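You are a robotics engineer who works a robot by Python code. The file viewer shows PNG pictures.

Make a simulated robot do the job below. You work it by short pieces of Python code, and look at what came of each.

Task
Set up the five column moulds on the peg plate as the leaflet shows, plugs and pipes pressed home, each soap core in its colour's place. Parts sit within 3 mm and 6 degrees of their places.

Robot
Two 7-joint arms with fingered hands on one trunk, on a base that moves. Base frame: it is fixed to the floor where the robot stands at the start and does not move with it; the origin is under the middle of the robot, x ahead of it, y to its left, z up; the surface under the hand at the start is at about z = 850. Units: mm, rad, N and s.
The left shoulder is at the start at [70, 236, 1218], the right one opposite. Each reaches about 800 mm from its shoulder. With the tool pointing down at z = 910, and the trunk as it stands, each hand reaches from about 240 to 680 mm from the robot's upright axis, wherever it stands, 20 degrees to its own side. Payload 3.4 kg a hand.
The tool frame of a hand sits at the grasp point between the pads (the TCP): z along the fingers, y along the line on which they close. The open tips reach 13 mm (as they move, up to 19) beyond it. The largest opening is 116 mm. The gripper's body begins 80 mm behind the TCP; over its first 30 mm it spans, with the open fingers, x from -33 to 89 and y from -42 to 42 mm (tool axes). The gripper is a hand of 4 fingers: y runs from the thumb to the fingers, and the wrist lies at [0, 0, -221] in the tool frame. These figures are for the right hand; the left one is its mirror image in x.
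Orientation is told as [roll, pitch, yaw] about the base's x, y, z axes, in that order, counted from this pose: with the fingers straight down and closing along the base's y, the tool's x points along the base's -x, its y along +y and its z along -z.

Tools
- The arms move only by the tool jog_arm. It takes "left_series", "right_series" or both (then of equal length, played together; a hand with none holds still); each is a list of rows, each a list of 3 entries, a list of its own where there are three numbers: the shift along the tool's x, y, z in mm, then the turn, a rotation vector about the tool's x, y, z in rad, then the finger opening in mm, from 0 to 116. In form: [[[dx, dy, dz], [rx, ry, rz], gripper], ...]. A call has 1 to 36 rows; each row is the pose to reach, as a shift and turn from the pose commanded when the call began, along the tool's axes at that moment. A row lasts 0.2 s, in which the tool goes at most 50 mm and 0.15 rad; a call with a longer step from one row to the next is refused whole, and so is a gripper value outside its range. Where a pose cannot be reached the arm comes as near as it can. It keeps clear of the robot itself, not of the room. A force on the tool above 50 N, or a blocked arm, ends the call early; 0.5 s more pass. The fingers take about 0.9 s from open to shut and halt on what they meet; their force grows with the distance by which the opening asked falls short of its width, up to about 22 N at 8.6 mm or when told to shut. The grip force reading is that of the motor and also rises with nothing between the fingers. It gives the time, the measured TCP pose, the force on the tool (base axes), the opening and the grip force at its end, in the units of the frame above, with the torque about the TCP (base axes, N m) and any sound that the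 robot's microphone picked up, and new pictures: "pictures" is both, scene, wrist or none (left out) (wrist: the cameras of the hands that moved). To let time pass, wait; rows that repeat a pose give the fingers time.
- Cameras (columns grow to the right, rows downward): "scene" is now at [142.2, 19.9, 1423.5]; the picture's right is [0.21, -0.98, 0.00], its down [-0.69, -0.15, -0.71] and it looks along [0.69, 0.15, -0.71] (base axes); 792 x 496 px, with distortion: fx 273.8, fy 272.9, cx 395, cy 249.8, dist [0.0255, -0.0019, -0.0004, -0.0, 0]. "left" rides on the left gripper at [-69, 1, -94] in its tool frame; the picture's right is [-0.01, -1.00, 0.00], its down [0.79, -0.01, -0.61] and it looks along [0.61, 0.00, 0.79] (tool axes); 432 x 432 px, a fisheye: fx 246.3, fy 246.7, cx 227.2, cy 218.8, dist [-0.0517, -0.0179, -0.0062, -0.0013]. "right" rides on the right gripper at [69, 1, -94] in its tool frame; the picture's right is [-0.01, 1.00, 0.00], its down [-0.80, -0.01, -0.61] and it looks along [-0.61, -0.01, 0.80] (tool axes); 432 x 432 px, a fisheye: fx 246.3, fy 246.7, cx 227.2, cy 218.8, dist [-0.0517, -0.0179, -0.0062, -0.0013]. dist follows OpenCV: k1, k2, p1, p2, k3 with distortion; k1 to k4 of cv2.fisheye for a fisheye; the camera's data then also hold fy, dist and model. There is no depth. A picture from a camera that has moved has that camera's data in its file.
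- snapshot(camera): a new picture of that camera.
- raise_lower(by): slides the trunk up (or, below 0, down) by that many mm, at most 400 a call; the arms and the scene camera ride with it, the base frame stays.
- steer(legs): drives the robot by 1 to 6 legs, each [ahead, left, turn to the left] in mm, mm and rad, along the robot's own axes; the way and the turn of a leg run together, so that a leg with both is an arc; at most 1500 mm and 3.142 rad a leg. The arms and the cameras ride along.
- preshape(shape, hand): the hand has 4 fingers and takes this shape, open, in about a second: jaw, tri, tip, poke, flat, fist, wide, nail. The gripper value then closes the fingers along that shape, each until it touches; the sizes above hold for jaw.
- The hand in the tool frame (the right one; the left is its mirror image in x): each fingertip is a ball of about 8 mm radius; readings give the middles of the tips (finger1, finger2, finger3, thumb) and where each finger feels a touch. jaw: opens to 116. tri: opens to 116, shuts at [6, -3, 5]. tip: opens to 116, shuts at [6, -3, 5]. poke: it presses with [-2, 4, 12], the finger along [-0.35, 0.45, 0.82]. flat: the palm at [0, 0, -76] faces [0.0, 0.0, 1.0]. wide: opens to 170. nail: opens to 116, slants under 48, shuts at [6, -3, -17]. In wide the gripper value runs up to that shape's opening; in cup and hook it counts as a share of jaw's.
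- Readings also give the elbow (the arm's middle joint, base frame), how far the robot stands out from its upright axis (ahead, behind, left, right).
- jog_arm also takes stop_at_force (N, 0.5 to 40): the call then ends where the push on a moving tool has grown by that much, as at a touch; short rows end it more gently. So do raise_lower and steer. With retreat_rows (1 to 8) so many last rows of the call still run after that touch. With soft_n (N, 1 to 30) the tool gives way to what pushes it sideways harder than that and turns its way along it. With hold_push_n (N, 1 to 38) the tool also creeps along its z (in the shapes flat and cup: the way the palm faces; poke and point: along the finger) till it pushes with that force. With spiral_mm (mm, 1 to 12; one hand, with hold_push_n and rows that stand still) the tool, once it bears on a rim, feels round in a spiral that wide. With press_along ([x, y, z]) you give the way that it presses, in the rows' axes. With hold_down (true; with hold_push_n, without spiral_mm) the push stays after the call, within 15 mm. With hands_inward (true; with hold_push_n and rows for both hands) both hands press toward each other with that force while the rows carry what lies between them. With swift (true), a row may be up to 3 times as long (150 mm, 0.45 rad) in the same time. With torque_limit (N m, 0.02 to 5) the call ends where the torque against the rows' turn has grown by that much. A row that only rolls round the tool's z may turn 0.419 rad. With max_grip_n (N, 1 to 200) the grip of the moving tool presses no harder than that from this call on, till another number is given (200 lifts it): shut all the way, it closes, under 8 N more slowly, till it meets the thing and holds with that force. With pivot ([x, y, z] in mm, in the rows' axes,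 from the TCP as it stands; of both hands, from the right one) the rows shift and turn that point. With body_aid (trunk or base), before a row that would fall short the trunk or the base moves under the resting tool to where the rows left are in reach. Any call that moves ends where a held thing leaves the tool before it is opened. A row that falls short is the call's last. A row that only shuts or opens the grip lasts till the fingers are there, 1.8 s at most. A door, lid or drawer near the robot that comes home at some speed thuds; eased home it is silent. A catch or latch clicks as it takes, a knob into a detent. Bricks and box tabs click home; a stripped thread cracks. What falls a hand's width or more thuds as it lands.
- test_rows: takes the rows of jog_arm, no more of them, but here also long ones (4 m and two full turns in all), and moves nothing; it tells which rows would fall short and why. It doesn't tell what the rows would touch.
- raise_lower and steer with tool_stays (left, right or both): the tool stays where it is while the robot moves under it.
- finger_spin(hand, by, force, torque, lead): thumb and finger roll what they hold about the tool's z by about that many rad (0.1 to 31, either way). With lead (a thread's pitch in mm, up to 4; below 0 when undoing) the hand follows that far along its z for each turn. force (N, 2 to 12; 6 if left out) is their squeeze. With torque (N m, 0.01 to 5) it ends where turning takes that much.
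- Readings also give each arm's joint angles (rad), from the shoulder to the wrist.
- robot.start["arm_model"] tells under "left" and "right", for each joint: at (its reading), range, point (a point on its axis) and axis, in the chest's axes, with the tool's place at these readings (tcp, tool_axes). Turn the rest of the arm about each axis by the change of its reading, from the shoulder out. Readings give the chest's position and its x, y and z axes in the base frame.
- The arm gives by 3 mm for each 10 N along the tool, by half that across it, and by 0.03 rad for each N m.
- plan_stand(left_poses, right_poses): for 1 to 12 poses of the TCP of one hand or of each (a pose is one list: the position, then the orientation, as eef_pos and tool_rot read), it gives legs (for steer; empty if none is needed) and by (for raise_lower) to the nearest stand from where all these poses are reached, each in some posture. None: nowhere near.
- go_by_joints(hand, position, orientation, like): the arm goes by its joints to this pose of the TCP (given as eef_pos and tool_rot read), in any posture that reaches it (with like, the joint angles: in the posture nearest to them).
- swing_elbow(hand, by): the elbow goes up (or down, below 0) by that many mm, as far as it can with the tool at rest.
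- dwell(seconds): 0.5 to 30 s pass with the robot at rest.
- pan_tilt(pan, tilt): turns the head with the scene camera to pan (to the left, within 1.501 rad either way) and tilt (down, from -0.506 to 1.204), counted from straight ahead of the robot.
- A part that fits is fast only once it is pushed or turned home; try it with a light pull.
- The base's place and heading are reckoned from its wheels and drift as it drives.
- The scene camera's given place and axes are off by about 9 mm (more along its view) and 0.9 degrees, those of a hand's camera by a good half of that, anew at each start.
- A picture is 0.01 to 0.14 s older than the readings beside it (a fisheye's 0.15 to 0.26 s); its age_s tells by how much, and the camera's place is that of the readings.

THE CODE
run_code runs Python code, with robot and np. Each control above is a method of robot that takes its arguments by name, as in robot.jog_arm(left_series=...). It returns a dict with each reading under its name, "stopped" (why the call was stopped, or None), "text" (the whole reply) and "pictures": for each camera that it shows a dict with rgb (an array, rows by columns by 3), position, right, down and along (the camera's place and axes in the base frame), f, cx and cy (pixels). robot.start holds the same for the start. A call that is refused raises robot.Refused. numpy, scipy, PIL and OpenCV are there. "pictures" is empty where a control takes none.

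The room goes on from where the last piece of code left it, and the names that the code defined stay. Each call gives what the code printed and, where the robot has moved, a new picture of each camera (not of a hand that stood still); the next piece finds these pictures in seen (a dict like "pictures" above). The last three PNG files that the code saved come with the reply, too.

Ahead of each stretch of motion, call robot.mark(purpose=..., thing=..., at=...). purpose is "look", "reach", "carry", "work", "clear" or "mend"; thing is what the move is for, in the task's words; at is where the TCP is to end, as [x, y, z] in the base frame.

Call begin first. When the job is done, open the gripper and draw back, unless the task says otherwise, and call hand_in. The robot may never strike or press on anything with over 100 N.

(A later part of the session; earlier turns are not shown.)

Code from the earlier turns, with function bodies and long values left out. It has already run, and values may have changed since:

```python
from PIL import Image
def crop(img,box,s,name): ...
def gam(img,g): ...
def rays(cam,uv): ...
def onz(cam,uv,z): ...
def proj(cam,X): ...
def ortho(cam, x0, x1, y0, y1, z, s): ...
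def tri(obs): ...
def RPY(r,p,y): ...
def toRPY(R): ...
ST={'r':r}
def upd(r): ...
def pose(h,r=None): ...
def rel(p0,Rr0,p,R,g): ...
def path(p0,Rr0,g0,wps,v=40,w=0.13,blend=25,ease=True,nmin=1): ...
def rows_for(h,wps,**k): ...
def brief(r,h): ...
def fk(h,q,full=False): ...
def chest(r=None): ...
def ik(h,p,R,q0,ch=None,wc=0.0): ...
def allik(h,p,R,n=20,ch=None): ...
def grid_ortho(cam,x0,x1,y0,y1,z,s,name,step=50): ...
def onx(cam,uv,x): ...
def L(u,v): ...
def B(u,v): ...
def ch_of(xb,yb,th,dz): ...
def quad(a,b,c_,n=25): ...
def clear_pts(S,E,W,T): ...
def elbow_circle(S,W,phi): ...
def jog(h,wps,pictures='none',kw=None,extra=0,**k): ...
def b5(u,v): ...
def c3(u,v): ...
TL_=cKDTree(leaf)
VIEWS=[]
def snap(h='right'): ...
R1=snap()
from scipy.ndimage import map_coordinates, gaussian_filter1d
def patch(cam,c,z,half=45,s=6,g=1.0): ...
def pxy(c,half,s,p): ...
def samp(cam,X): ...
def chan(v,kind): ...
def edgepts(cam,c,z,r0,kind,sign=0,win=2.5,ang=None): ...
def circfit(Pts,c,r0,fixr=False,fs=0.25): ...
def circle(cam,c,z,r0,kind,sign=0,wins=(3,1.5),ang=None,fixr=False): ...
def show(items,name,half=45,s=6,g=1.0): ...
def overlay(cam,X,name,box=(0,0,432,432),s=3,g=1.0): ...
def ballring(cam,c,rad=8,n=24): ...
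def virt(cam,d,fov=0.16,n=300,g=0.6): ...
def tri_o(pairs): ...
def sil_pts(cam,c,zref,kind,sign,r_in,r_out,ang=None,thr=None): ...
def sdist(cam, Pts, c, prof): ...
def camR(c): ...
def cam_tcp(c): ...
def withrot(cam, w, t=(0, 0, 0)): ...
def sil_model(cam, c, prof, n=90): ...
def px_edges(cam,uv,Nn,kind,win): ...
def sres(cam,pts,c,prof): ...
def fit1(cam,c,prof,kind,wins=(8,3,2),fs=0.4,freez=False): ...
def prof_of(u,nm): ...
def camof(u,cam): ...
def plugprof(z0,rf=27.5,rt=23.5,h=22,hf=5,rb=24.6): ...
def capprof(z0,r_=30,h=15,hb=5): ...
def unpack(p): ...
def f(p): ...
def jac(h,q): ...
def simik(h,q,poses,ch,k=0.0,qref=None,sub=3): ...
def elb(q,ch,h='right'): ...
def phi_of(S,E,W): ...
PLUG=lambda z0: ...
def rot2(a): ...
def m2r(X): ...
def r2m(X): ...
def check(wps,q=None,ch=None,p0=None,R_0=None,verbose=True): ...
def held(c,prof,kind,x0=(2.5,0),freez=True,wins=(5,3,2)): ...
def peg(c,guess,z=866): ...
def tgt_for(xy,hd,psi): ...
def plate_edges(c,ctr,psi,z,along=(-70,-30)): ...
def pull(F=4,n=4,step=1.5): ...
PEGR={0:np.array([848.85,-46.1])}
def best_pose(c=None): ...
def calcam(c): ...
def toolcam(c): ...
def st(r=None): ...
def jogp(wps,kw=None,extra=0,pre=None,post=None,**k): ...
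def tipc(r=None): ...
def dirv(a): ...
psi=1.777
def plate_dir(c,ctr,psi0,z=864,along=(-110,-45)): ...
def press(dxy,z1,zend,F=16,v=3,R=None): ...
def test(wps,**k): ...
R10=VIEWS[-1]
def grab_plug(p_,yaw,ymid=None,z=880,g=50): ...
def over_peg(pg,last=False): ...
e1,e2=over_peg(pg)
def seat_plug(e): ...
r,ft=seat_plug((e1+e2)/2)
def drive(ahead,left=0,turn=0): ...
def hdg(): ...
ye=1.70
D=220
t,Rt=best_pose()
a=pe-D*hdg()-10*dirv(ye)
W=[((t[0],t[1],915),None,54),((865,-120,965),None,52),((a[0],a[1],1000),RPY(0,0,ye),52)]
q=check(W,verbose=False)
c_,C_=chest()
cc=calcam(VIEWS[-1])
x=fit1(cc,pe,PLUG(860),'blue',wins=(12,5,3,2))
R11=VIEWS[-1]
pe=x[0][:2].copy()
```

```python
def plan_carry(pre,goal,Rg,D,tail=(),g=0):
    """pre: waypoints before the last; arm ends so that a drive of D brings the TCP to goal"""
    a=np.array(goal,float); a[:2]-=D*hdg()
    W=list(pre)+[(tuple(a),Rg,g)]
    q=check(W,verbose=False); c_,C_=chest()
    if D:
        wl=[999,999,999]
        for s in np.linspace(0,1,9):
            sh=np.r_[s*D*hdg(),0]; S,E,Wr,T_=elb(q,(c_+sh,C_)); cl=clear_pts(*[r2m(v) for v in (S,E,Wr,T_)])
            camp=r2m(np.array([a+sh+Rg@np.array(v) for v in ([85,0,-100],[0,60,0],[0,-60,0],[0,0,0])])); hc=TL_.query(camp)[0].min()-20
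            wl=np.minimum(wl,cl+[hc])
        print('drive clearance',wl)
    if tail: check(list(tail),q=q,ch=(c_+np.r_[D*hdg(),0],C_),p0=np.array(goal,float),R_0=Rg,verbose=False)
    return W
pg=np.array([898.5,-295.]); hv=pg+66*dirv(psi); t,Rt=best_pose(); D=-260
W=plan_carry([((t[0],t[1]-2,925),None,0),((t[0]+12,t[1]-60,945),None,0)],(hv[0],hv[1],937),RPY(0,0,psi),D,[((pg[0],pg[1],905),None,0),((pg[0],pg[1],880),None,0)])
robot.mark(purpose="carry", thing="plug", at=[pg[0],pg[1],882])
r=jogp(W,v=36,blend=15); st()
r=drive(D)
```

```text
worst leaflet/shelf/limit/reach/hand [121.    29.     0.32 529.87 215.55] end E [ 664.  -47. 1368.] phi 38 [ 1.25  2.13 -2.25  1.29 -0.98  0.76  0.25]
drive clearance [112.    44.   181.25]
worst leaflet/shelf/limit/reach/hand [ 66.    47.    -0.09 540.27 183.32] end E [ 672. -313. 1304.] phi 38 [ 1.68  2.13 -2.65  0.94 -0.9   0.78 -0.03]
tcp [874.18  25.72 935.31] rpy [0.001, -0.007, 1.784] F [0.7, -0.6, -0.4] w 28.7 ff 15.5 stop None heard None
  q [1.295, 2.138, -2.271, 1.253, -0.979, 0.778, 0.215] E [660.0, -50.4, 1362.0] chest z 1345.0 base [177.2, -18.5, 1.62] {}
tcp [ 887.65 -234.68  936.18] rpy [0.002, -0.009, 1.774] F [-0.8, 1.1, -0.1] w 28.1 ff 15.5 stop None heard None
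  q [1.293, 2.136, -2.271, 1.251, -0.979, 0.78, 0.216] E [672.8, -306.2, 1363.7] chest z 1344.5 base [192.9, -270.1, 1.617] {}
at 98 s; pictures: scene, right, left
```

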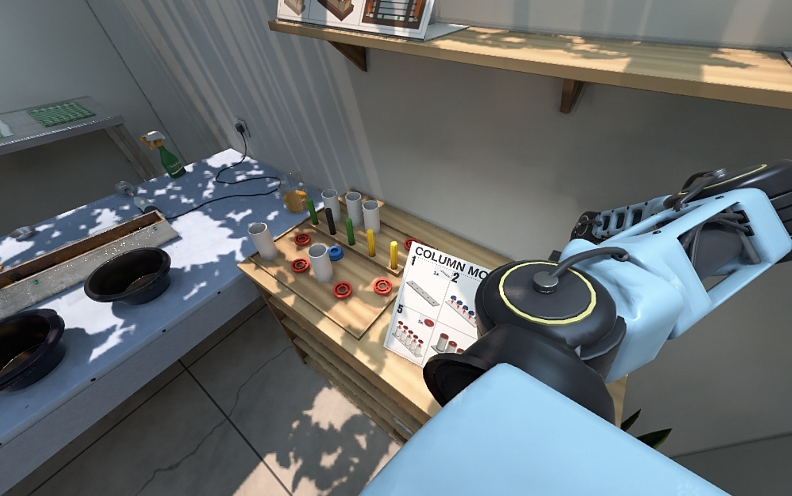

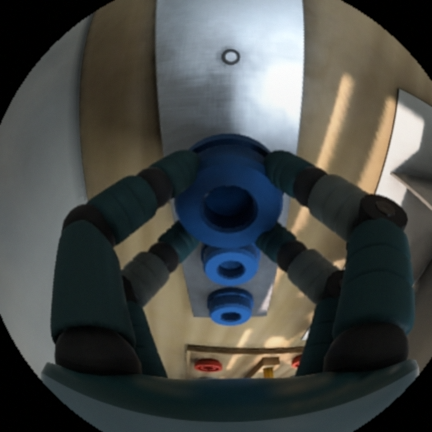

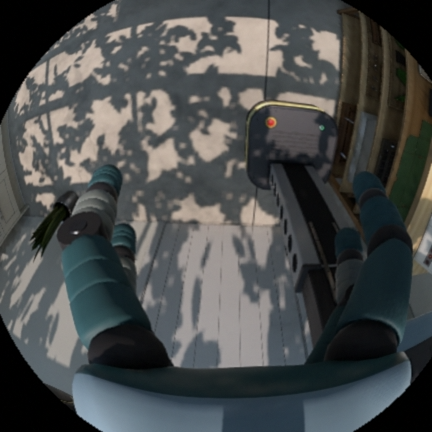

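```python
e1,e2=over_peg(pg)
if np.linalg.norm(e1-e2)<2 and np.linalg.norm(e2)<4:
    r,ft=seat_plug((e1+2*e2)/3); PEGR[3]=ft[:2]
```

```text
peg 0.8508375 [ 898.27 -301.16    3.46] [ 898.45 -301.03    5.68] held (array([ 0.86, -0.34, 18.21]), 52, 0.15) (array([-0.03, -0.1 , 28.04]), np.float64(3.6))
tcp [ 896.95 -298.38  898.58] rpy [-0.001, -0.0, 1.774] F [0.0, -0.9, -0.8] w 28.4 ff 15.8 stop None heard None
  q [1.62, 2.185, -2.532, 0.993, -0.972, 0.817, -0.007] E [663.3, -323.2, 1313.7] chest z 1348.7 base [192.9, -270.1, 1.617] {}
by pose [ 0.9  -1.95]
0.85306346 [ 914.62 -381.1     3.46] [ 1.77  0.31 99.61] by next peg [0.48 1.4 ]
at 100 s; pictures: scene, right
```

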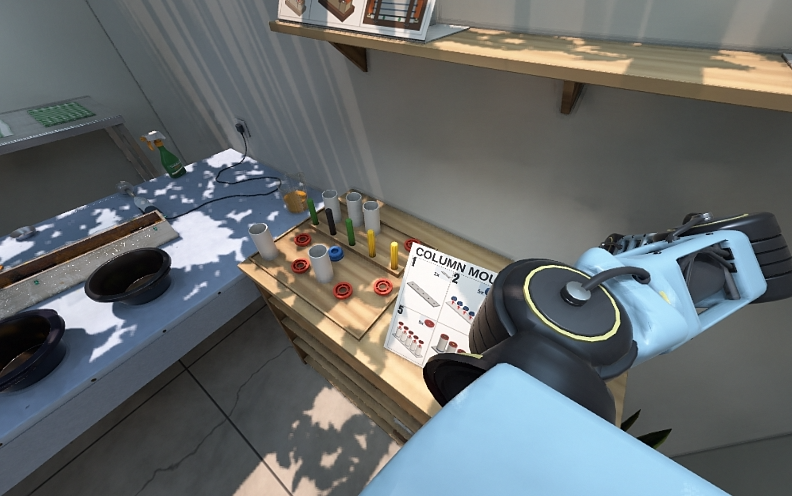

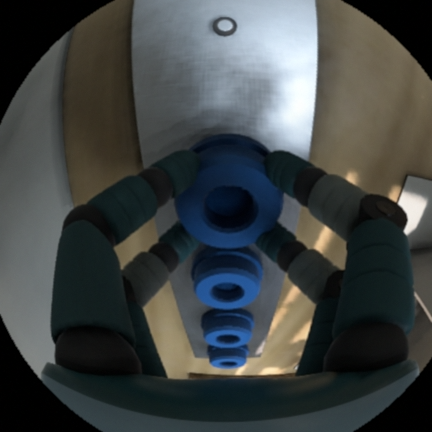

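```python
for c in VIEWS[-2:]:
    cc=calcam(c); print(cam_tcp(c)[0],c['tcp'],toRPY(cam_tcp(c)[1])*1000,toRPY(c['Rt'])*1000)
    for g_ in ((881,-216),(864,-133)):
        x=fit1(cc,g_,PLUG(864),'blue',wins=(4,3,2)); print('  plug',x[0],len(x[1]),round(x[2],2))
c=VIEWS[-1]; t,Rt=best_pose(); print(t+Rt@np.array([0.86,-0.34,18.2]))
for c in VIEWS[-20:]:
    if abs(c['tcp'][2]-882)<3 and c['tcp'][1]<-100:
        cc=calcam(c); t,Rt=best_pose(c); h=held(c,PLUG(-18),'blue',x0=(0,0))[0]; f_=t+Rt@h; o=peg(c,f_[:2]-85*dirv(psi),872); x=fit1(cc,f_[:2]+85*dirv(psi),PLUG(864),'blue',wins=(4,3,2))
        print('seated: next peg',np.linalg.norm(o[2][0][:2]-f_[:2]),'prev plug',np.linalg.norm(x[0][:2]-f_[:2]),x[2])
```

```text
[ 887.4  -234.96  935.65] [ 887.9 -234.4  936.7] [   4.1    -8.03 1774.41] [  -1.   -9. 1774.]
  plug [ 883.91 -215.85    0.  ] 27 0.61
  plug [ 865.25 -134.12   -0.  ] 55 0.2
[ 897.3  -298.37  898.26] [ 896.6 -298.4  898.9] [   1.42   -0.83 1774.1 ] [  -3.    0. 1773.]
  plug [ 882.07 -216.04   -0.  ] 60 0.25
  plug [ 865.65 -132.95   -0.  ] 46 0.21
[ 897.47 -299.15  880.38]
seated: next peg 84.6162903243964 prev plug 85.32961050871798 0.3397363383270241
seated: next peg 84.52418479727604 prev plug 85.06096050333068 0.35437770527594126
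seated: next peg 84.71696694919042 prev plug 85.61153354965363 0.29688456418605746
seated: next peg 84.63741303618421 prev plug 85.07857789551146 0.24480967789686686
at 100 s; pictures: none, as the robot has not moved
```

```python
r,ft=seat_plug(np.array([0.7,0.4])); PEGR[3]=ft[:2]
```

```text
tcp [ 898.18 -298.5   881.32] rpy [-0.001, 0.001, 1.773] F [-2.9, 0.6, 3.8] w 28.7 ff 21.7 stop stopped in row 10 (right hand): the force on the tool changed by as mu heard snap
  q [1.869, 2.278, -2.468, 0.902, -1.285, 0.934, 0.03] E [649.7, -327.9, 1275.5] chest z 1346.7 base [192.9, -270.1, 1.617] {}
(array([ 0.89, -0.17, 17.56]), 70, 0.19) foot [ 898.55 -299.34  863.76]
pull: [-1.3, 3.2, -1.1] [ 898.2  -298.59  881.56] stopped in row 4 (right hand): the force on the tool changed None
at 104 s; pictures: scene, right
```

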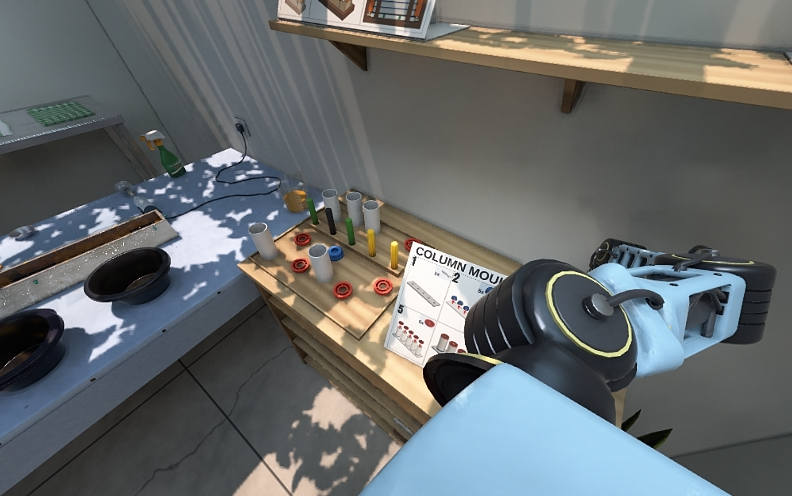

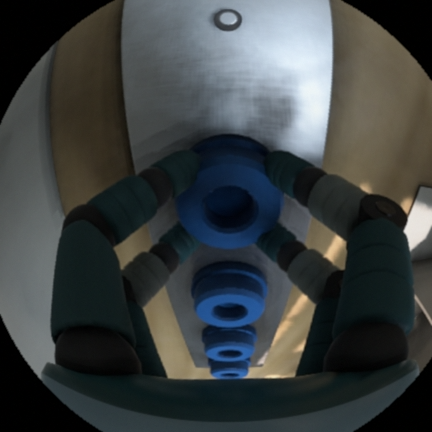

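```python
def rimfit(cam,c,z,ro=27.5,ri=25.0,wins=(6,2.5,1.5)):
    # bright rim: ridge centre
    x=np.array([c[0],c[1],(ro+ri)/2]); ang=np.radians(np.arange(0,360,5))
    for w in wins:
        rr=np.arange(x[2]-w-2,x[2]+w+2,0.1)
        X=np.stack([x[0]+np.outer(np.cos(ang),rr),x[1]+np.outer(np.sin(ang),rr),np.full((len(ang),len(rr)),z)],-1)
        v=chan(samp(cam,X),'lum'); g=-gaussian_filter1d(v,10,axis=1,order=2)[:,20:-20]; k=g.argmax(1); ok=(k>0)&(k<g.shape[1]-1)
        x,m,fr=circfit(X[np.arange(len(ang)),k+20][ok],x[:2],x[2],fs=0.4 if w<3 else 1)
    return x,round(m,2),round(fr,2)
for nm,c,uv in (('R1',R1,(240,258)),('R11',R11,(224,282)),('R11b',R11,(216,329)),('R11c',R11,(241,356)),('R10',R10,(414,115)),('R10b',R10,(271,344)),('R1far',R1,(292,319))):
    cc=calcam(c)
    for z in (975,985):
        g=onz(cc,[uv],z)[0]; print(nm,z,g[:2],rimfit(cc,g,z))
ims=[ortho(calcam(c),520,760,250,520,980,2.4) for c in (R1,R10)]
Image.fromarray(np.hstack(ims)).save('a.png')
ims=[ortho(calcam(c),520,760,250,520,875,2.4) for c in (R1,R10)]
Image.fromarray(np.hstack(ims)).save('b.png')
```

```text
R1 975 [560.71 361.09] (array([564.21, 360.15,  26.96]), 0.21, 0.91)
R1 985 [558.32 350.7 ] (array([561.69, 349.86,  25.89]), 0.2, 0.91)
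R11 975 [821.08 381.35] (array([821.95, 385.03,  27.53]), 0.2, 1.0)
R11 985 [822.48 368.7 ] (array([823.23, 372.05,  25.27]), 0.19, 1.0)
R11b 975 [820.69 465.33] (array([821.86, 471.57,  27.46]), 0.19, 0.81)
R11b 985 [822.13 445.74] (array([823.19, 451.41,  25.19]), 0.2, 0.84)
R11c 975 [779.85 550.41] (array([779.6 , 555.09,  27.85]), 0.44, 0.57)
R11c 985 [784.67 523.79] (array([784.44, 528.06,  25.53]), 0.38, 0.58)
R10 975 [560.62 357.16] (array([560.37, 361.52,  27.72]), 0.19, 0.89)
R10 985 [563.18 347.32] (array([562.92, 351.32,  25.37]), 0.11, 0.89)
R10b 975 [830.82 383.5 ] (array([830.32, 384.98,  27.78]), 0.3, 0.69)
R10b 985 [809.89 371.37] (array([809.53, 372.76,  25.38]), 0.29, 0.75)
R1far 975 [508.46 585.09] (array([510.39, 586.61,  28.01]), 0.5, 0.51)
R1far 985 [508.22 565.45] (array([509.98, 566.99,  26.82]), 0.41, 0.58)
at 104 s; pictures: a.png, b.png
```

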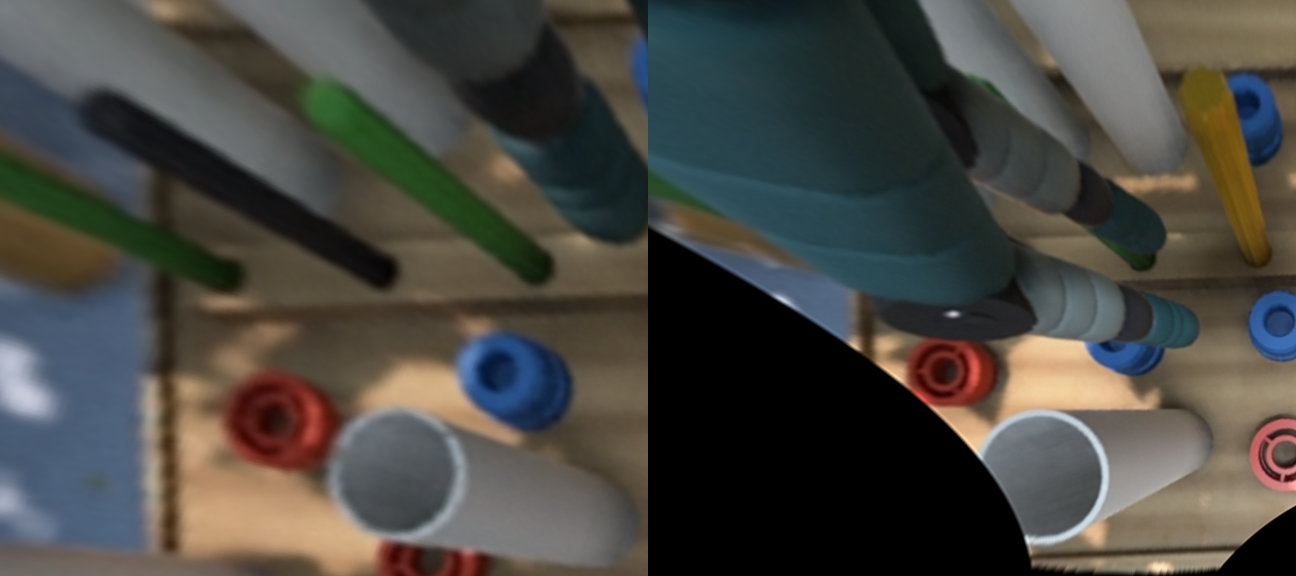

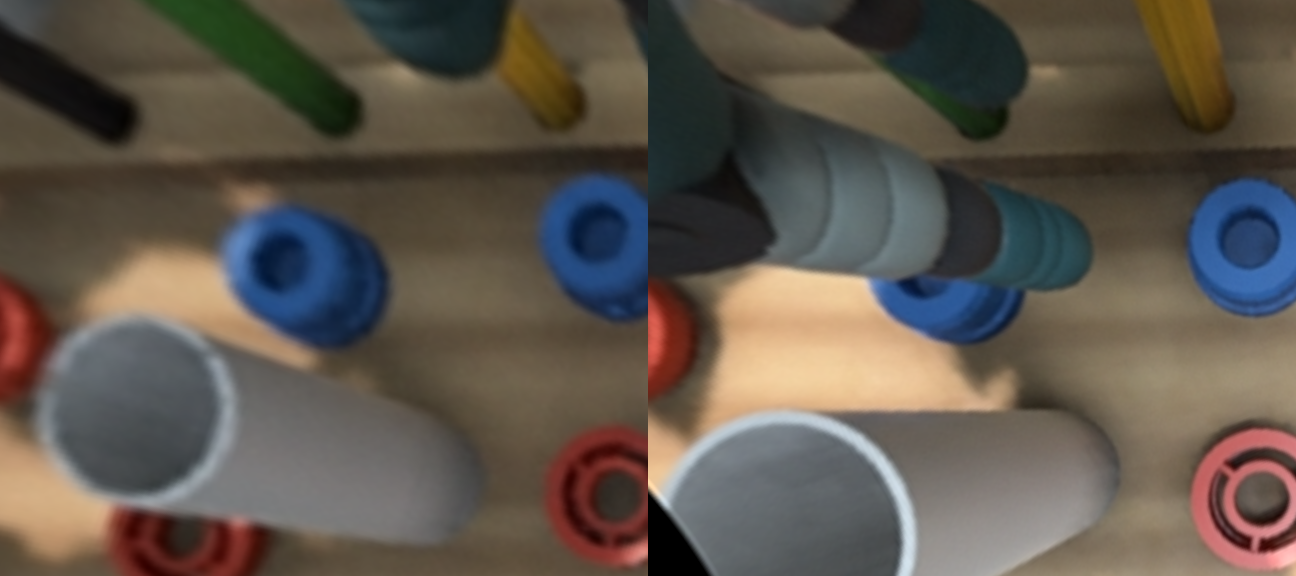

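```python
pc=np.array([648,393.]); yc=np.radians(200); t,Rt=best_pose()
robot.mark(purpose="clear", thing="plug", at=[t[0],t[1],940])
r=jogp([((t[0],t[1],915),None,54),((t[0]-12,t[1]+60,950),None,52)],pre=54,v=30,blend=12)
robot.mark(purpose="reach", thing="plug", at=[pc[0],pc[1],880])
r=drive(260)
W=[((840,140,1020),RPY(0,0,2.3),52),((720,320,1035),RPY(0,0,3.15),50),((pc[0],pc[1],1005),RPY(0,0,yc),50)]
q=check(W+[((pc[0],pc[1],880),None,50)])
```

```text
tcp [874.98  12.99 950.23] rpy [-0.001, 0.002, 1.772] F [0.6, -0.5, 0.3] w 52.8 ff 0.1 stop None heard None
  q [1.518, 2.299, -2.171, 1.295, -1.333, 0.97, 0.323] E [636.9, -92.0, 1337.9] chest z 1345.8 base [179.1, -15.0, 1.612] {}
[859.  71. 982.] E [ 646.  -84. 1358.] phi 62 [142, 67] 194 [ 1.41  2.27 -2.02  1.48 -1.4   1.02  0.3 ]
[ 839.  137. 1016.] E [ 655.  -69. 1368.] phi 67 [162, 55] 180 [ 1.36  2.22 -1.85  1.6  -1.44  1.12  0.23]
[ 803.  196. 1025.] E [ 665.  -48. 1367.] phi 70 [159, 45] 166 [ 1.34  2.14 -1.78  1.71 -1.5   1.15  0.17]
[ 764.  254. 1030.] E [ 677.  -17. 1362.] phi 73 [160, 36] 169 [ 1.34  2.02 -1.73  1.78 -1.55  1.19  0.1 ]
[ 725.  312. 1033.] E [ 687.   25. 1353.] phi 76 [158, 33] 192 [ 1.35  1.86 -1.68  1.78 -1.58  1.24 -0.  ]
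[ 675.  366. 1016.] E [ 689.   79. 1341.] phi 77 [150, 39] 229 [ 1.34  1.65 -1.69  1.76 -1.62  1.23 -0.07]
[648. 393. 966.] E [ 683.  123. 1325.] phi 73 [137, 54] 261 [ 1.28  1.48 -1.75  1.65 -1.64  1.11 -0.12]
[648. 393. 888.] E [ 670.  156. 1300.] phi 65 [119, 81] 280 [ 1.15  1.32 -1.83  1.47 -1.62  0.89 -0.14]
[648. 393. 880.] E [ 668.  160. 1297.] phi 64 [117, 85] 282 [ 1.13  1.31 -1.84  1.44 -1.61  0.87 -0.14]
worst leaflet/shelf/limit/reach/hand [117.    33.     0.27 489.33 164.74] end E [ 668.  160. 1297.] phi 64 [ 1.13  1.31 -1.84  1.44 -1.61  0.87 -0.14]
at 109 s; pictures: scene, right, left
```

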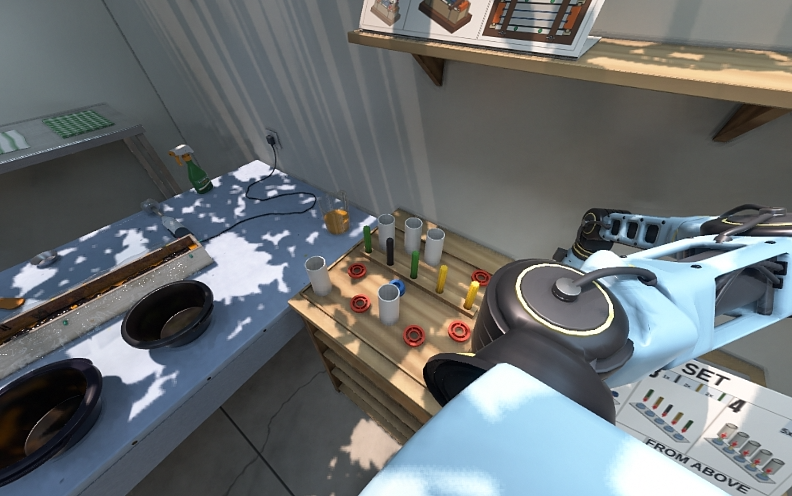

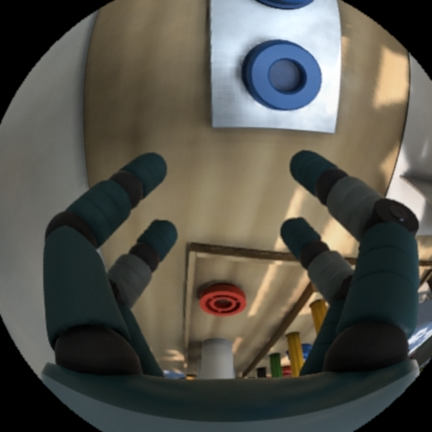

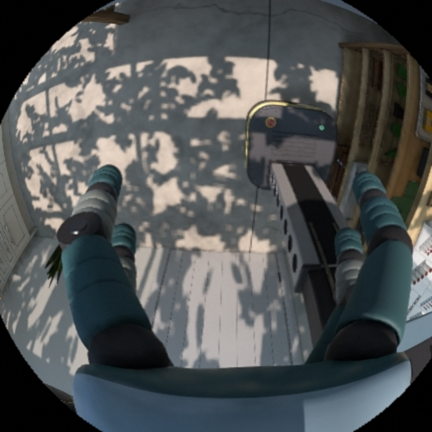

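```python
r=jogp(W,v=36,blend=20); st(); cc=calcam(VIEWS[-1]); R12=VIEWS[-1]
x=fit1(cc,pc,PLUG(860),'blue',wins=(12,5,3,2)); print('Pc',x[::2],len(x[1]))
print('pipe A',rimfit(cc,(562,356),980))
ims=[grid_ortho(cc,520,780,280,520,z,2.6,'a.png',20) for z in (875,987)]
Image.fromarray(np.hstack(ims)).save('a.png')
```

```text
tcp [ 648.49  393.77 1005.  ] rpy [0.002, -0.003, -2.792] F [0.1, 0.6, -0.5] w 50.5 ff 0.0 stop None heard None
  q [1.283, 1.548, -1.642, 1.721, -1.632, 1.216, -0.126] E [685.8, 109.8, 1332.9] chest z 1346.1 base [179.1, -15.0, 1.612] {}
Pc (array([651.5 , 394.35,  -0.  ]), 0.18666809187204372) 90
pipe A (array([567.42, 353.78,  26.36]), 0.1, 0.97)
at 113 s; pictures: scene, right, a.png
```

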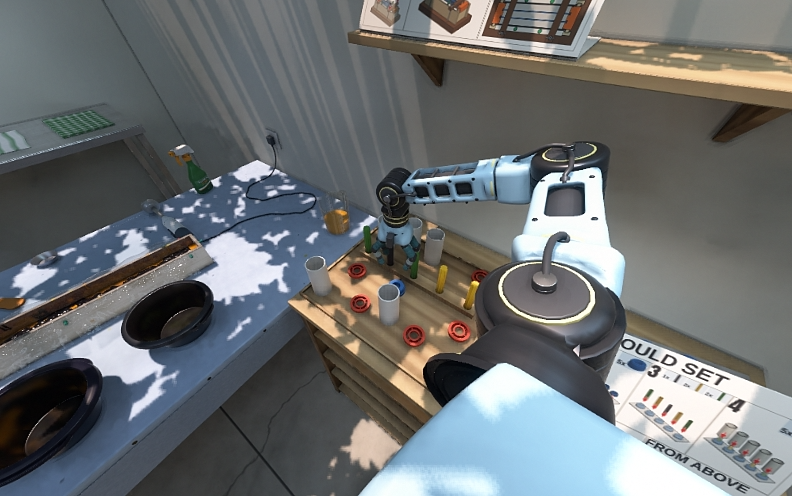

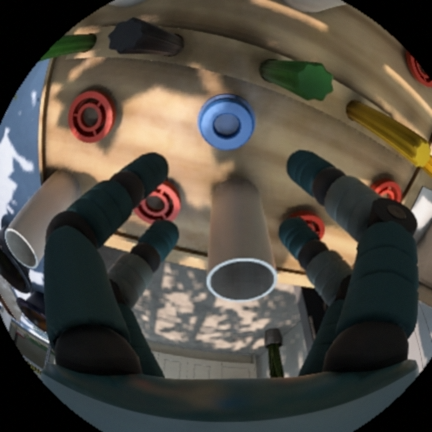

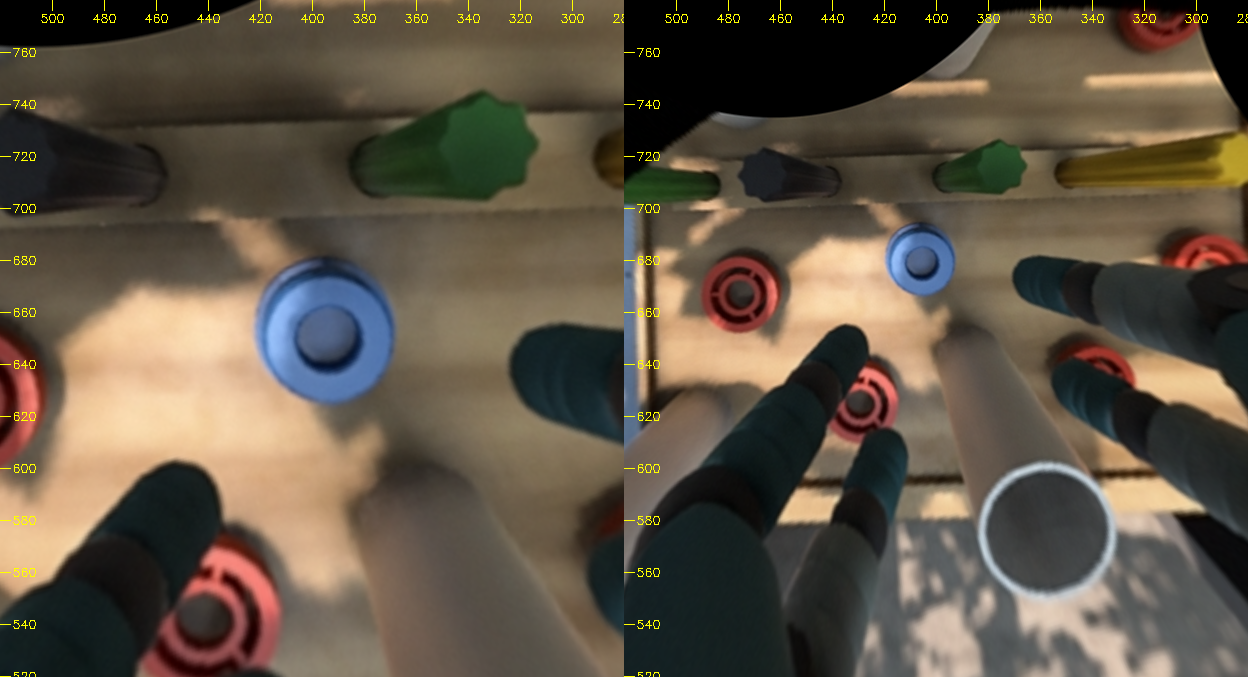

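```python
pc=x[0][:2].copy()
robot.mark(purpose="reach", thing="plug", at=[pc[0],pc[1],880])
r=grab_plug(pc,np.radians(199),g=48)
```

```text
tcp [650.96 395.53 902.31] rpy [0.002, 0.005, -2.813] F [-0.2, -0.2, -0.7] w 47.4 ff 0.0 stop None heard None
  q [1.098, 1.367, -1.728, 1.503, -1.644, 0.944, -0.119] E [671.0, 145.0, 1303.6] chest z 1346.1 base [179.1, -15.0, 1.612] {}
fit [651.96 394.29  -0.44] 0.29 90 err [ 1.   -1.24]
tcp [651.83 391.89 878.09] rpy [-0.005, 0.002, -2.812] F [0.0, 0.4, 0.1] w 28.3 ff 15.5 stop None heard None
  q [1.133, 1.325, -1.84, 1.449, -1.606, 0.862, -0.134] E [662.7, 159.4, 1299.0] chest z 1343.9 base [179.1, -15.0, 1.612] {'right_mean force': [0.06, 0.15, 0.17]}
(array([-0.85,  1.03, 29.12]), np.float64(4.5))
(array([ 0.27,  0.87, 18.59]), 49, 0.24)
at 117 s; pictures: scene, right
```

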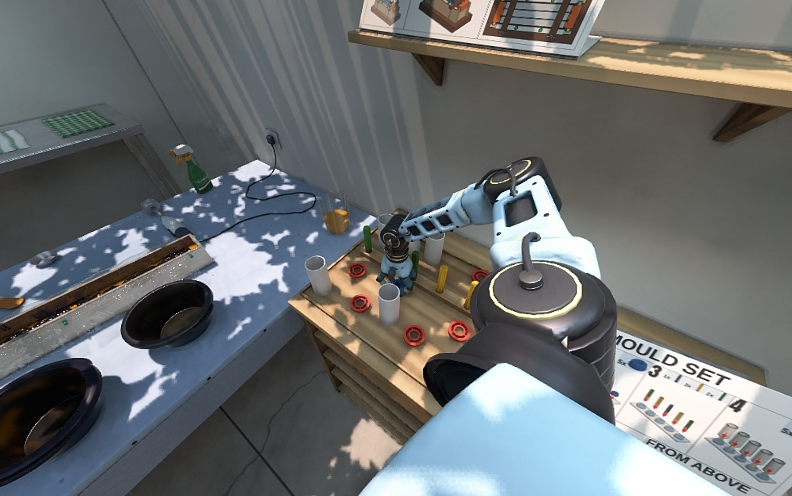

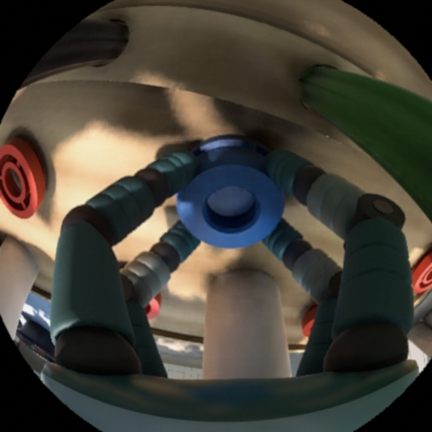

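```python
pg=np.array([916,-383.]); hv=pg+66*dirv(psi); t,Rt=best_pose(); D=-440
W=plan_carry([((t[0],t[1],1000),None,0),((t[0]+5,t[1]-5,1040),None,0),((770,275,1035),RPY(0,0,2.7),0),((860,175,985),RPY(0,0,2.0),0)],(hv[0],hv[1],937),RPY(0,0,psi),D,[((pg[0],pg[1],905),None,0),((pg[0],pg[1],880),None,0)])
```

```text
worst leaflet/shelf/limit/reach/hand [119.    36.     0.36 508.14 181.39] end E [ 678.  -17. 1335.] phi 53 [ 1.47  1.99 -2.21  1.2  -1.22  0.92  0.49]
drive clearance [104.    54.   183.62]
worst leaflet/shelf/limit/reach/hand [107.    56.    -0.09 540.52 187.33] end E [ 691. -456. 1294.] phi 47 [ 1.82  1.99 -2.66  0.94 -1.06  0.84  0.21]
at 117 s; pictures: none, as the robot has not moved
```

```python
robot.mark(purpose="carry", thing="plug", at=[pg[0],pg[1],882])
r=jogp(W,v=36,blend=15); st()
r=drive(D)
c=VIEWS[-1]; print(peg(c,pg,872))
```

```text
tcp [883.15 131.76 944.91] rpy [0.007, -0.002, 1.812] F [-0.5, 0.7, -0.6] w 4.4 ff 0.0 stop stopped in row 19 (right hand): the held thing left the tool; the comm heard thud
  q [1.419, 1.979, -2.15, 1.218, -1.208, 0.935, 0.471] E [678.9, -13.7, 1338.6] chest z 1342.7 base [179.1, -15.0, 1.612] {}
tcp [ 900.99 -295.    945.07] rpy [0.006, -0.0, 1.805] F [0.6, -0.2, 0.1] w 0.1 ff 22.3 stop None heard None
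  q [1.419, 1.979, -2.15, 1.218, -1.208, 0.935, 0.469] E [694.8, -437.3, 1336.5] chest z 1342.5 base [197.3, -435.8, 1.606] {}
(array([ 913.5 , -382.25]), np.float32(0.86437577), (array([ 913.06, -382.48,    3.47]), 0.09996044160535922, 1.0), (array([ 913.31, -381.97,    5.83]), 0.09597863104241089, 1.0))
at 125 s; pictures: scene, right, left
```

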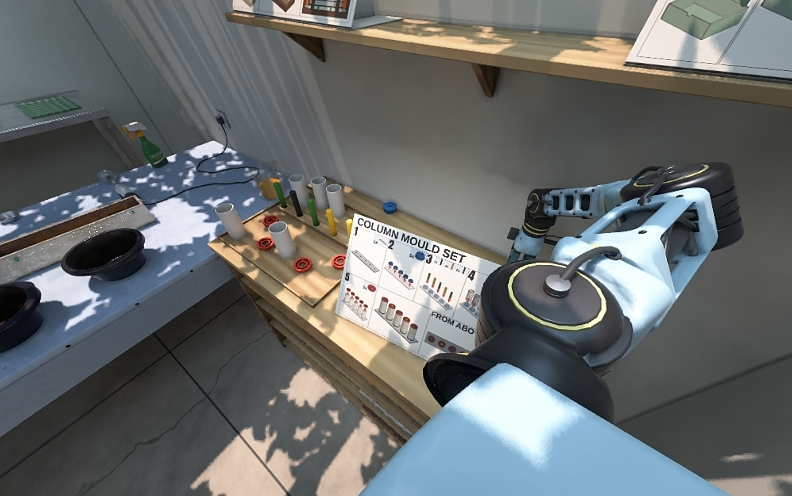

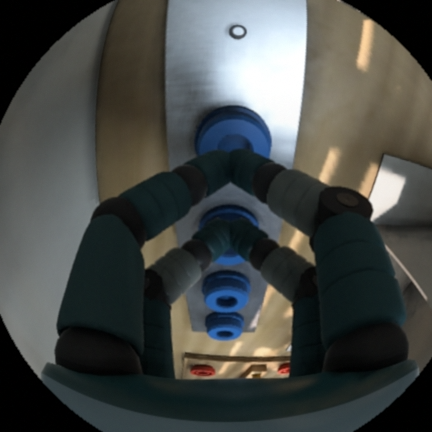

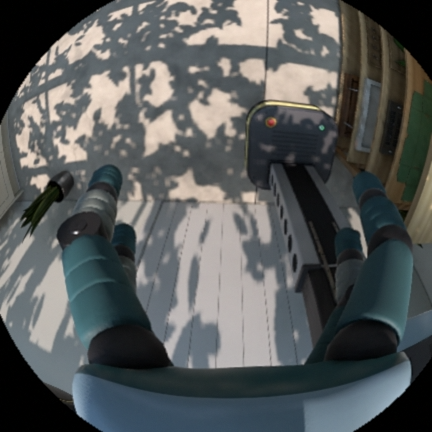

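```python
SD=seen['scene']
a=np.array(Image.fromarray(VIEWS[-2]['rgb']).resize((864,864),Image.BICUBIC))
b=np.array(Image.fromarray(gam(SD['rgb'],0.8)).crop((350,170,430,250)).resize((864,864),Image.BICUBIC))
Image.fromarray(np.hstack([a,b])).save('a.png')
print(onz(SD,[(390,207)],865),onz(SD,[(335,187)],980), onz(SD,[(278,226)],980))
```

```text
[[973.39 238.98 865.  ]] [[825.6  379.85 980.  ]] [[562.19 359.82 980.  ]]
at 125 s; pictures: a.png
```

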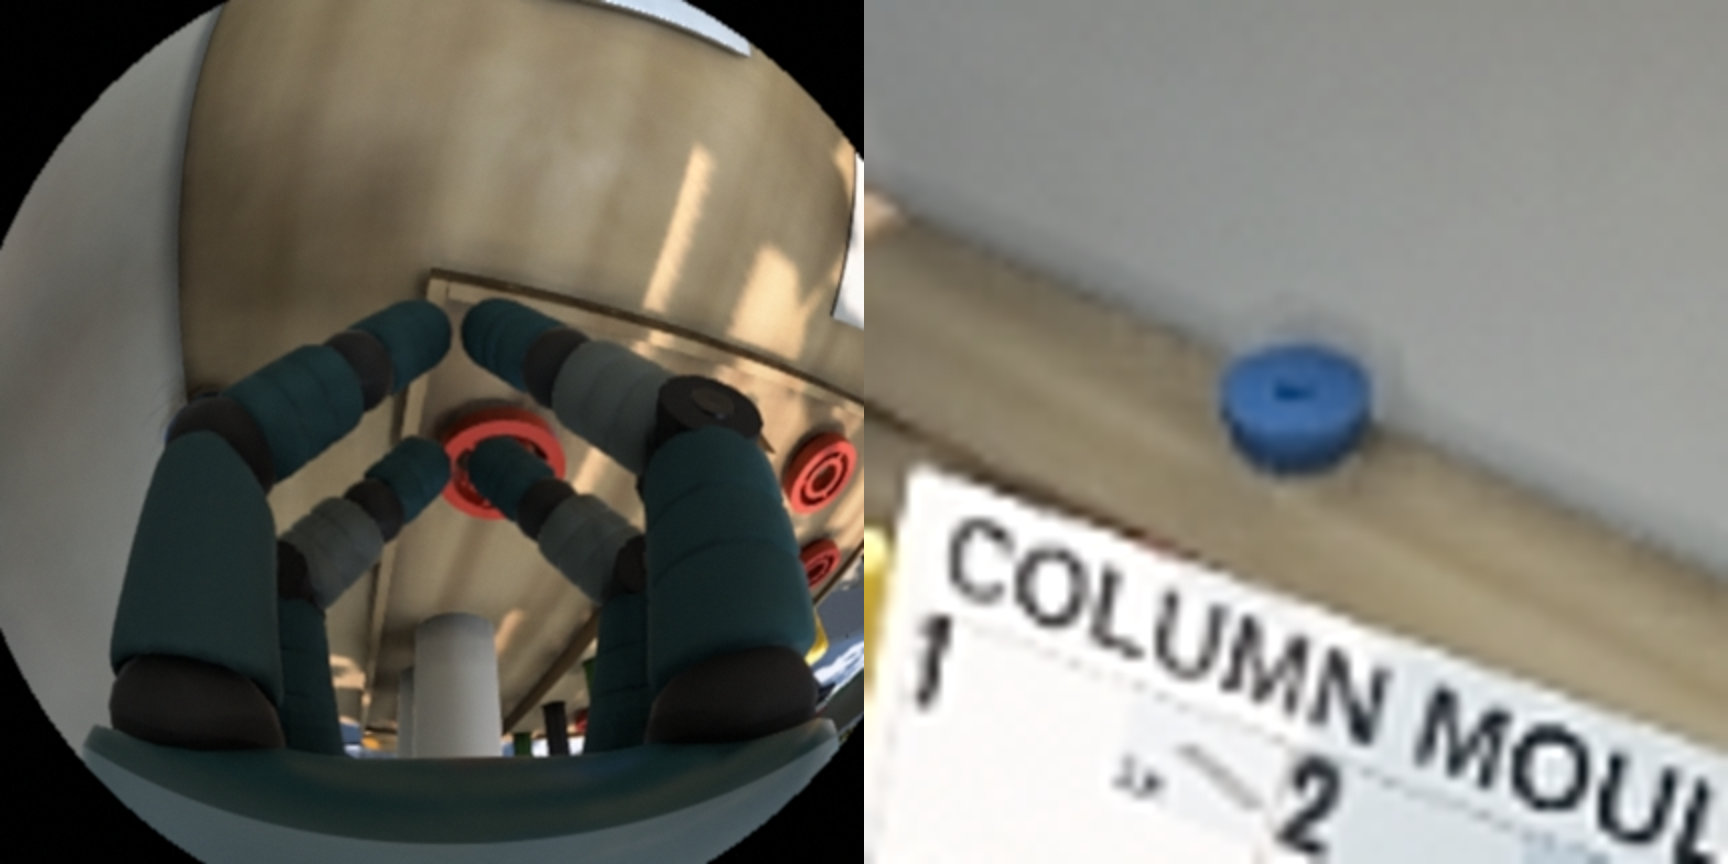

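```python
class Halt(Exception): pass
def must(r):
    if r['stopped']: raise Halt(r['stopped'])
    return r
robot.mark(purpose="mend", thing="plug", at=[935,235,985])
r=must(upd(robot.raise_lower(by=-70,tool_stays='right'))); snap(); st()
pf=np.array([968,235.]); D=555; Rf=RPY(0,-0.14,0.04)
W=plan_carry([],(935,235,975),Rf,D,[((962,235,880),None,56)],g=58)
```

```text
tcp [ 901.01 -294.36  946.34] rpy [0.006, -0.001, 1.805] F [0.2, 0.2, -0.6] w 0.1 ff 21.8 stop None heard None
  q [1.306, 2.114, -1.855, 1.353, -1.3, 1.114, 0.525] E [682.5, -464.7, 1297.8] chest z 1274.9 base [197.3, -435.8, 1.606] {}
worst leaflet/shelf/limit/reach/hand [102.    73.     0.43 498.17 143.31] end E [ 684. -462. 1320.] phi 56 [ 1.13  2.13 -1.77  1.27 -1.24  0.99  2.21]
drive clearance [114.    71.   144.51]
worst leaflet/shelf/limit/reach/hand [ 89.    73.     0.22 547.43 250.81] end E [ 685.  153. 1261.] phi 40 [ 1.43  1.82 -2.35  0.87 -0.92  0.82  1.97]
at 127 s; pictures: scene, left
```

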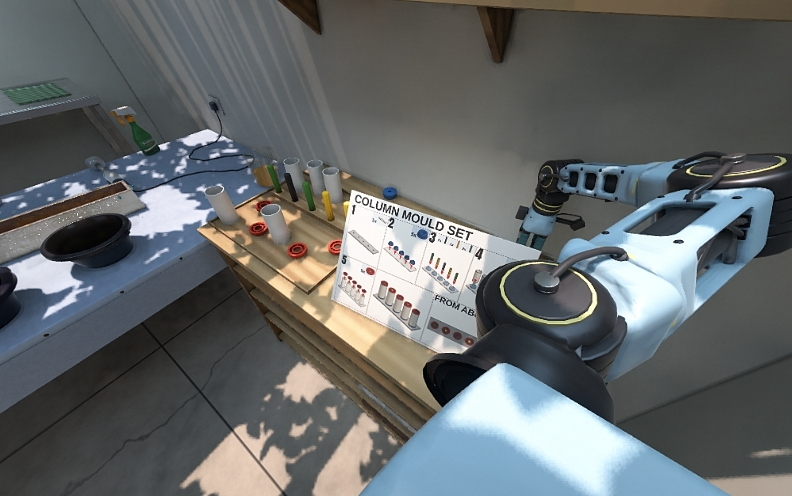

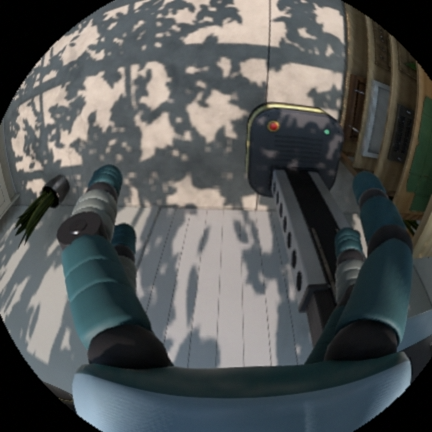

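```python
print('wall',onz(calcam(VIEWS[-1]),[(97,150),(103,60)],854))
W=plan_carry([],(920,235,975),Rf,D,g=58)
r=must(jogp(W,v=36)); st()
r=must(drive(D))
cc=calcam(VIEWS[-1])
_=grid_ortho(cc,880,1020,170,310,878,6,'a.png',20)
```

```text
wall [[1011.86 -268.74  854.  ]
 [1013.46 -351.4   854.  ]]
worst leaflet/shelf/limit/reach/hand [102.    72.     0.39 484.99 130.56] end E [ 679. -471. 1327.] phi 55 [ 1.11  2.17 -1.76  1.37 -1.27  0.97  2.26]
drive clearance [113.    69.   130.88]
tcp [ 941.15 -319.68  974.26] rpy [0.001, -0.143, 0.041] F [-0.5, 0.7, -0.2] w 57.9 ff 0.0 stop None heard None
  q [1.115, 2.171, -1.766, 1.36, -1.26, 0.97, 2.246] E [677.8, -469.1, 1323.9] chest z 1274.5 base [197.3, -435.8, 1.606] {}
tcp [926.05 217.28 973.66] rpy [0.0, -0.143, 0.032] F [0.7, 0.2, 0.0] w 58.0 ff 0.2 stop None heard None
  q [1.117, 2.171, -1.766, 1.36, -1.262, 0.97, 2.246] E [656.4, 71.4, 1324.6] chest z 1273.9 base [181.0, 110.2, 1.599] {}
at 134 s; pictures: scene, right, left, a.png
```

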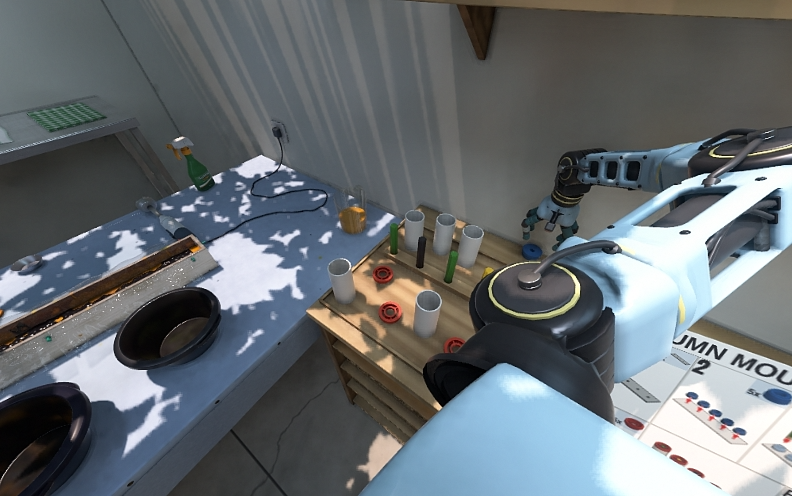

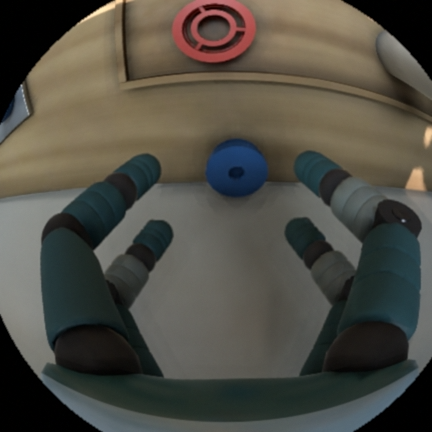

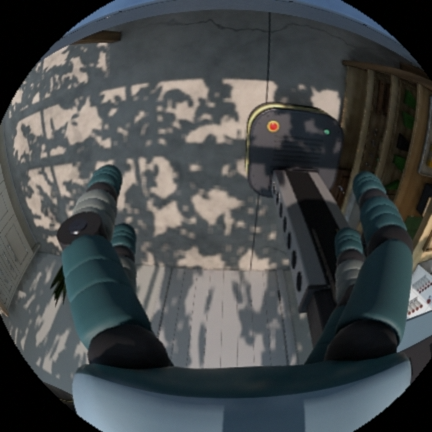

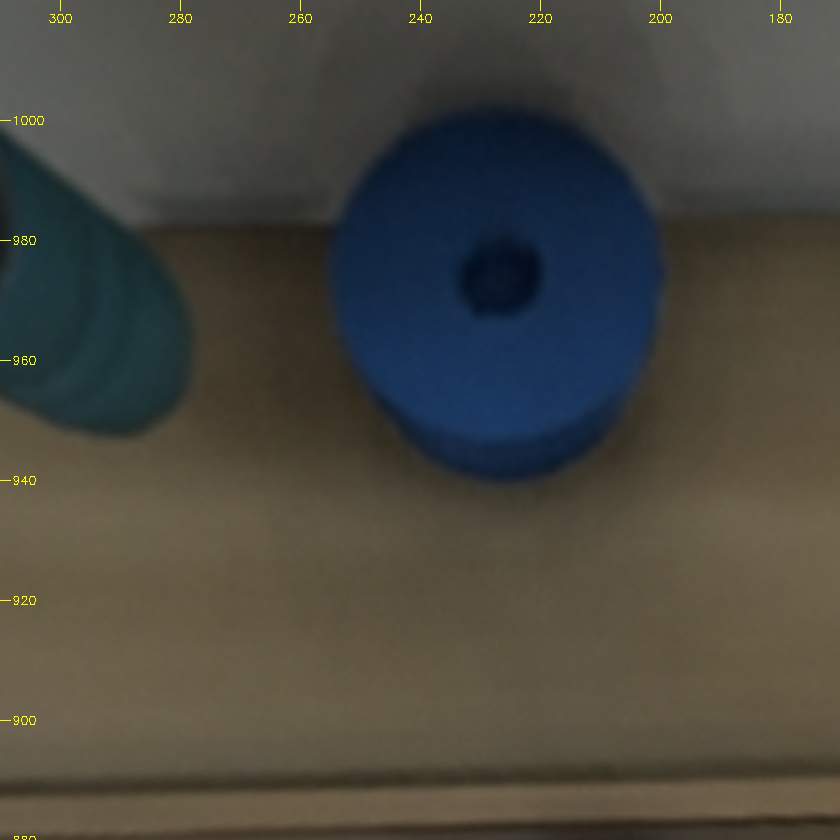

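```python
def UPLUG(z0): return [(22.3,z0),(24.6,z0+4),(24.6,z0+17.79),(27.8,z0+17.8),(27.8,z0+24.3)]
x=fit1(cc,(974,227),UPLUG(854),'blue'); print(x[0],len(x[1]),x[2]); x=fit1(cc,(974,227),UPLUG(854),'blue',freez=True); print(x[0],len(x[1]),x[2])
Rf=RPY(0,-0.16,0.032)
robot.mark(purpose="mend", thing="plug", at=[970,227,878])
r=must(jogp([((955,226,925),Rf,62),((966,227,902),None,62)],v=22,blend=10)); st()
cc=calcam(VIEWS[-1]); x=fit1(cc,(974,227),UPLUG(854),'blue',freez=True); print(x[0],len(x[1]),x[2])
print('edge',onz(cc,[(227,200)],854))
crop(gam(VIEWS[-1]['rgb'],0.7),(110,90,350,300),4,'a.png')
```

```text
[974.17 227.35  -0.  ] 90 0.2300312029214776
[975.07 227.44  -1.34] 90 0.113245876076494
tcp [964.85 225.8  900.61] rpy [-0.001, -0.157, 0.031] F [-0.7, -0.5, -0.7] w 61.4 ff 0.1 stop None heard None
  q [1.285, 1.885, -2.126, 0.974, -1.042, 0.838, 2.059] E [683.7, 127.9, 1276.9] chest z 1273.0 base [181.0, 110.2, 1.599] {}
[974.71 227.61  -0.54] 90 0.13052792932220034
edge [[1003.66  226.32  854.  ]]
at 136 s; pictures: scene, right, a.png
```

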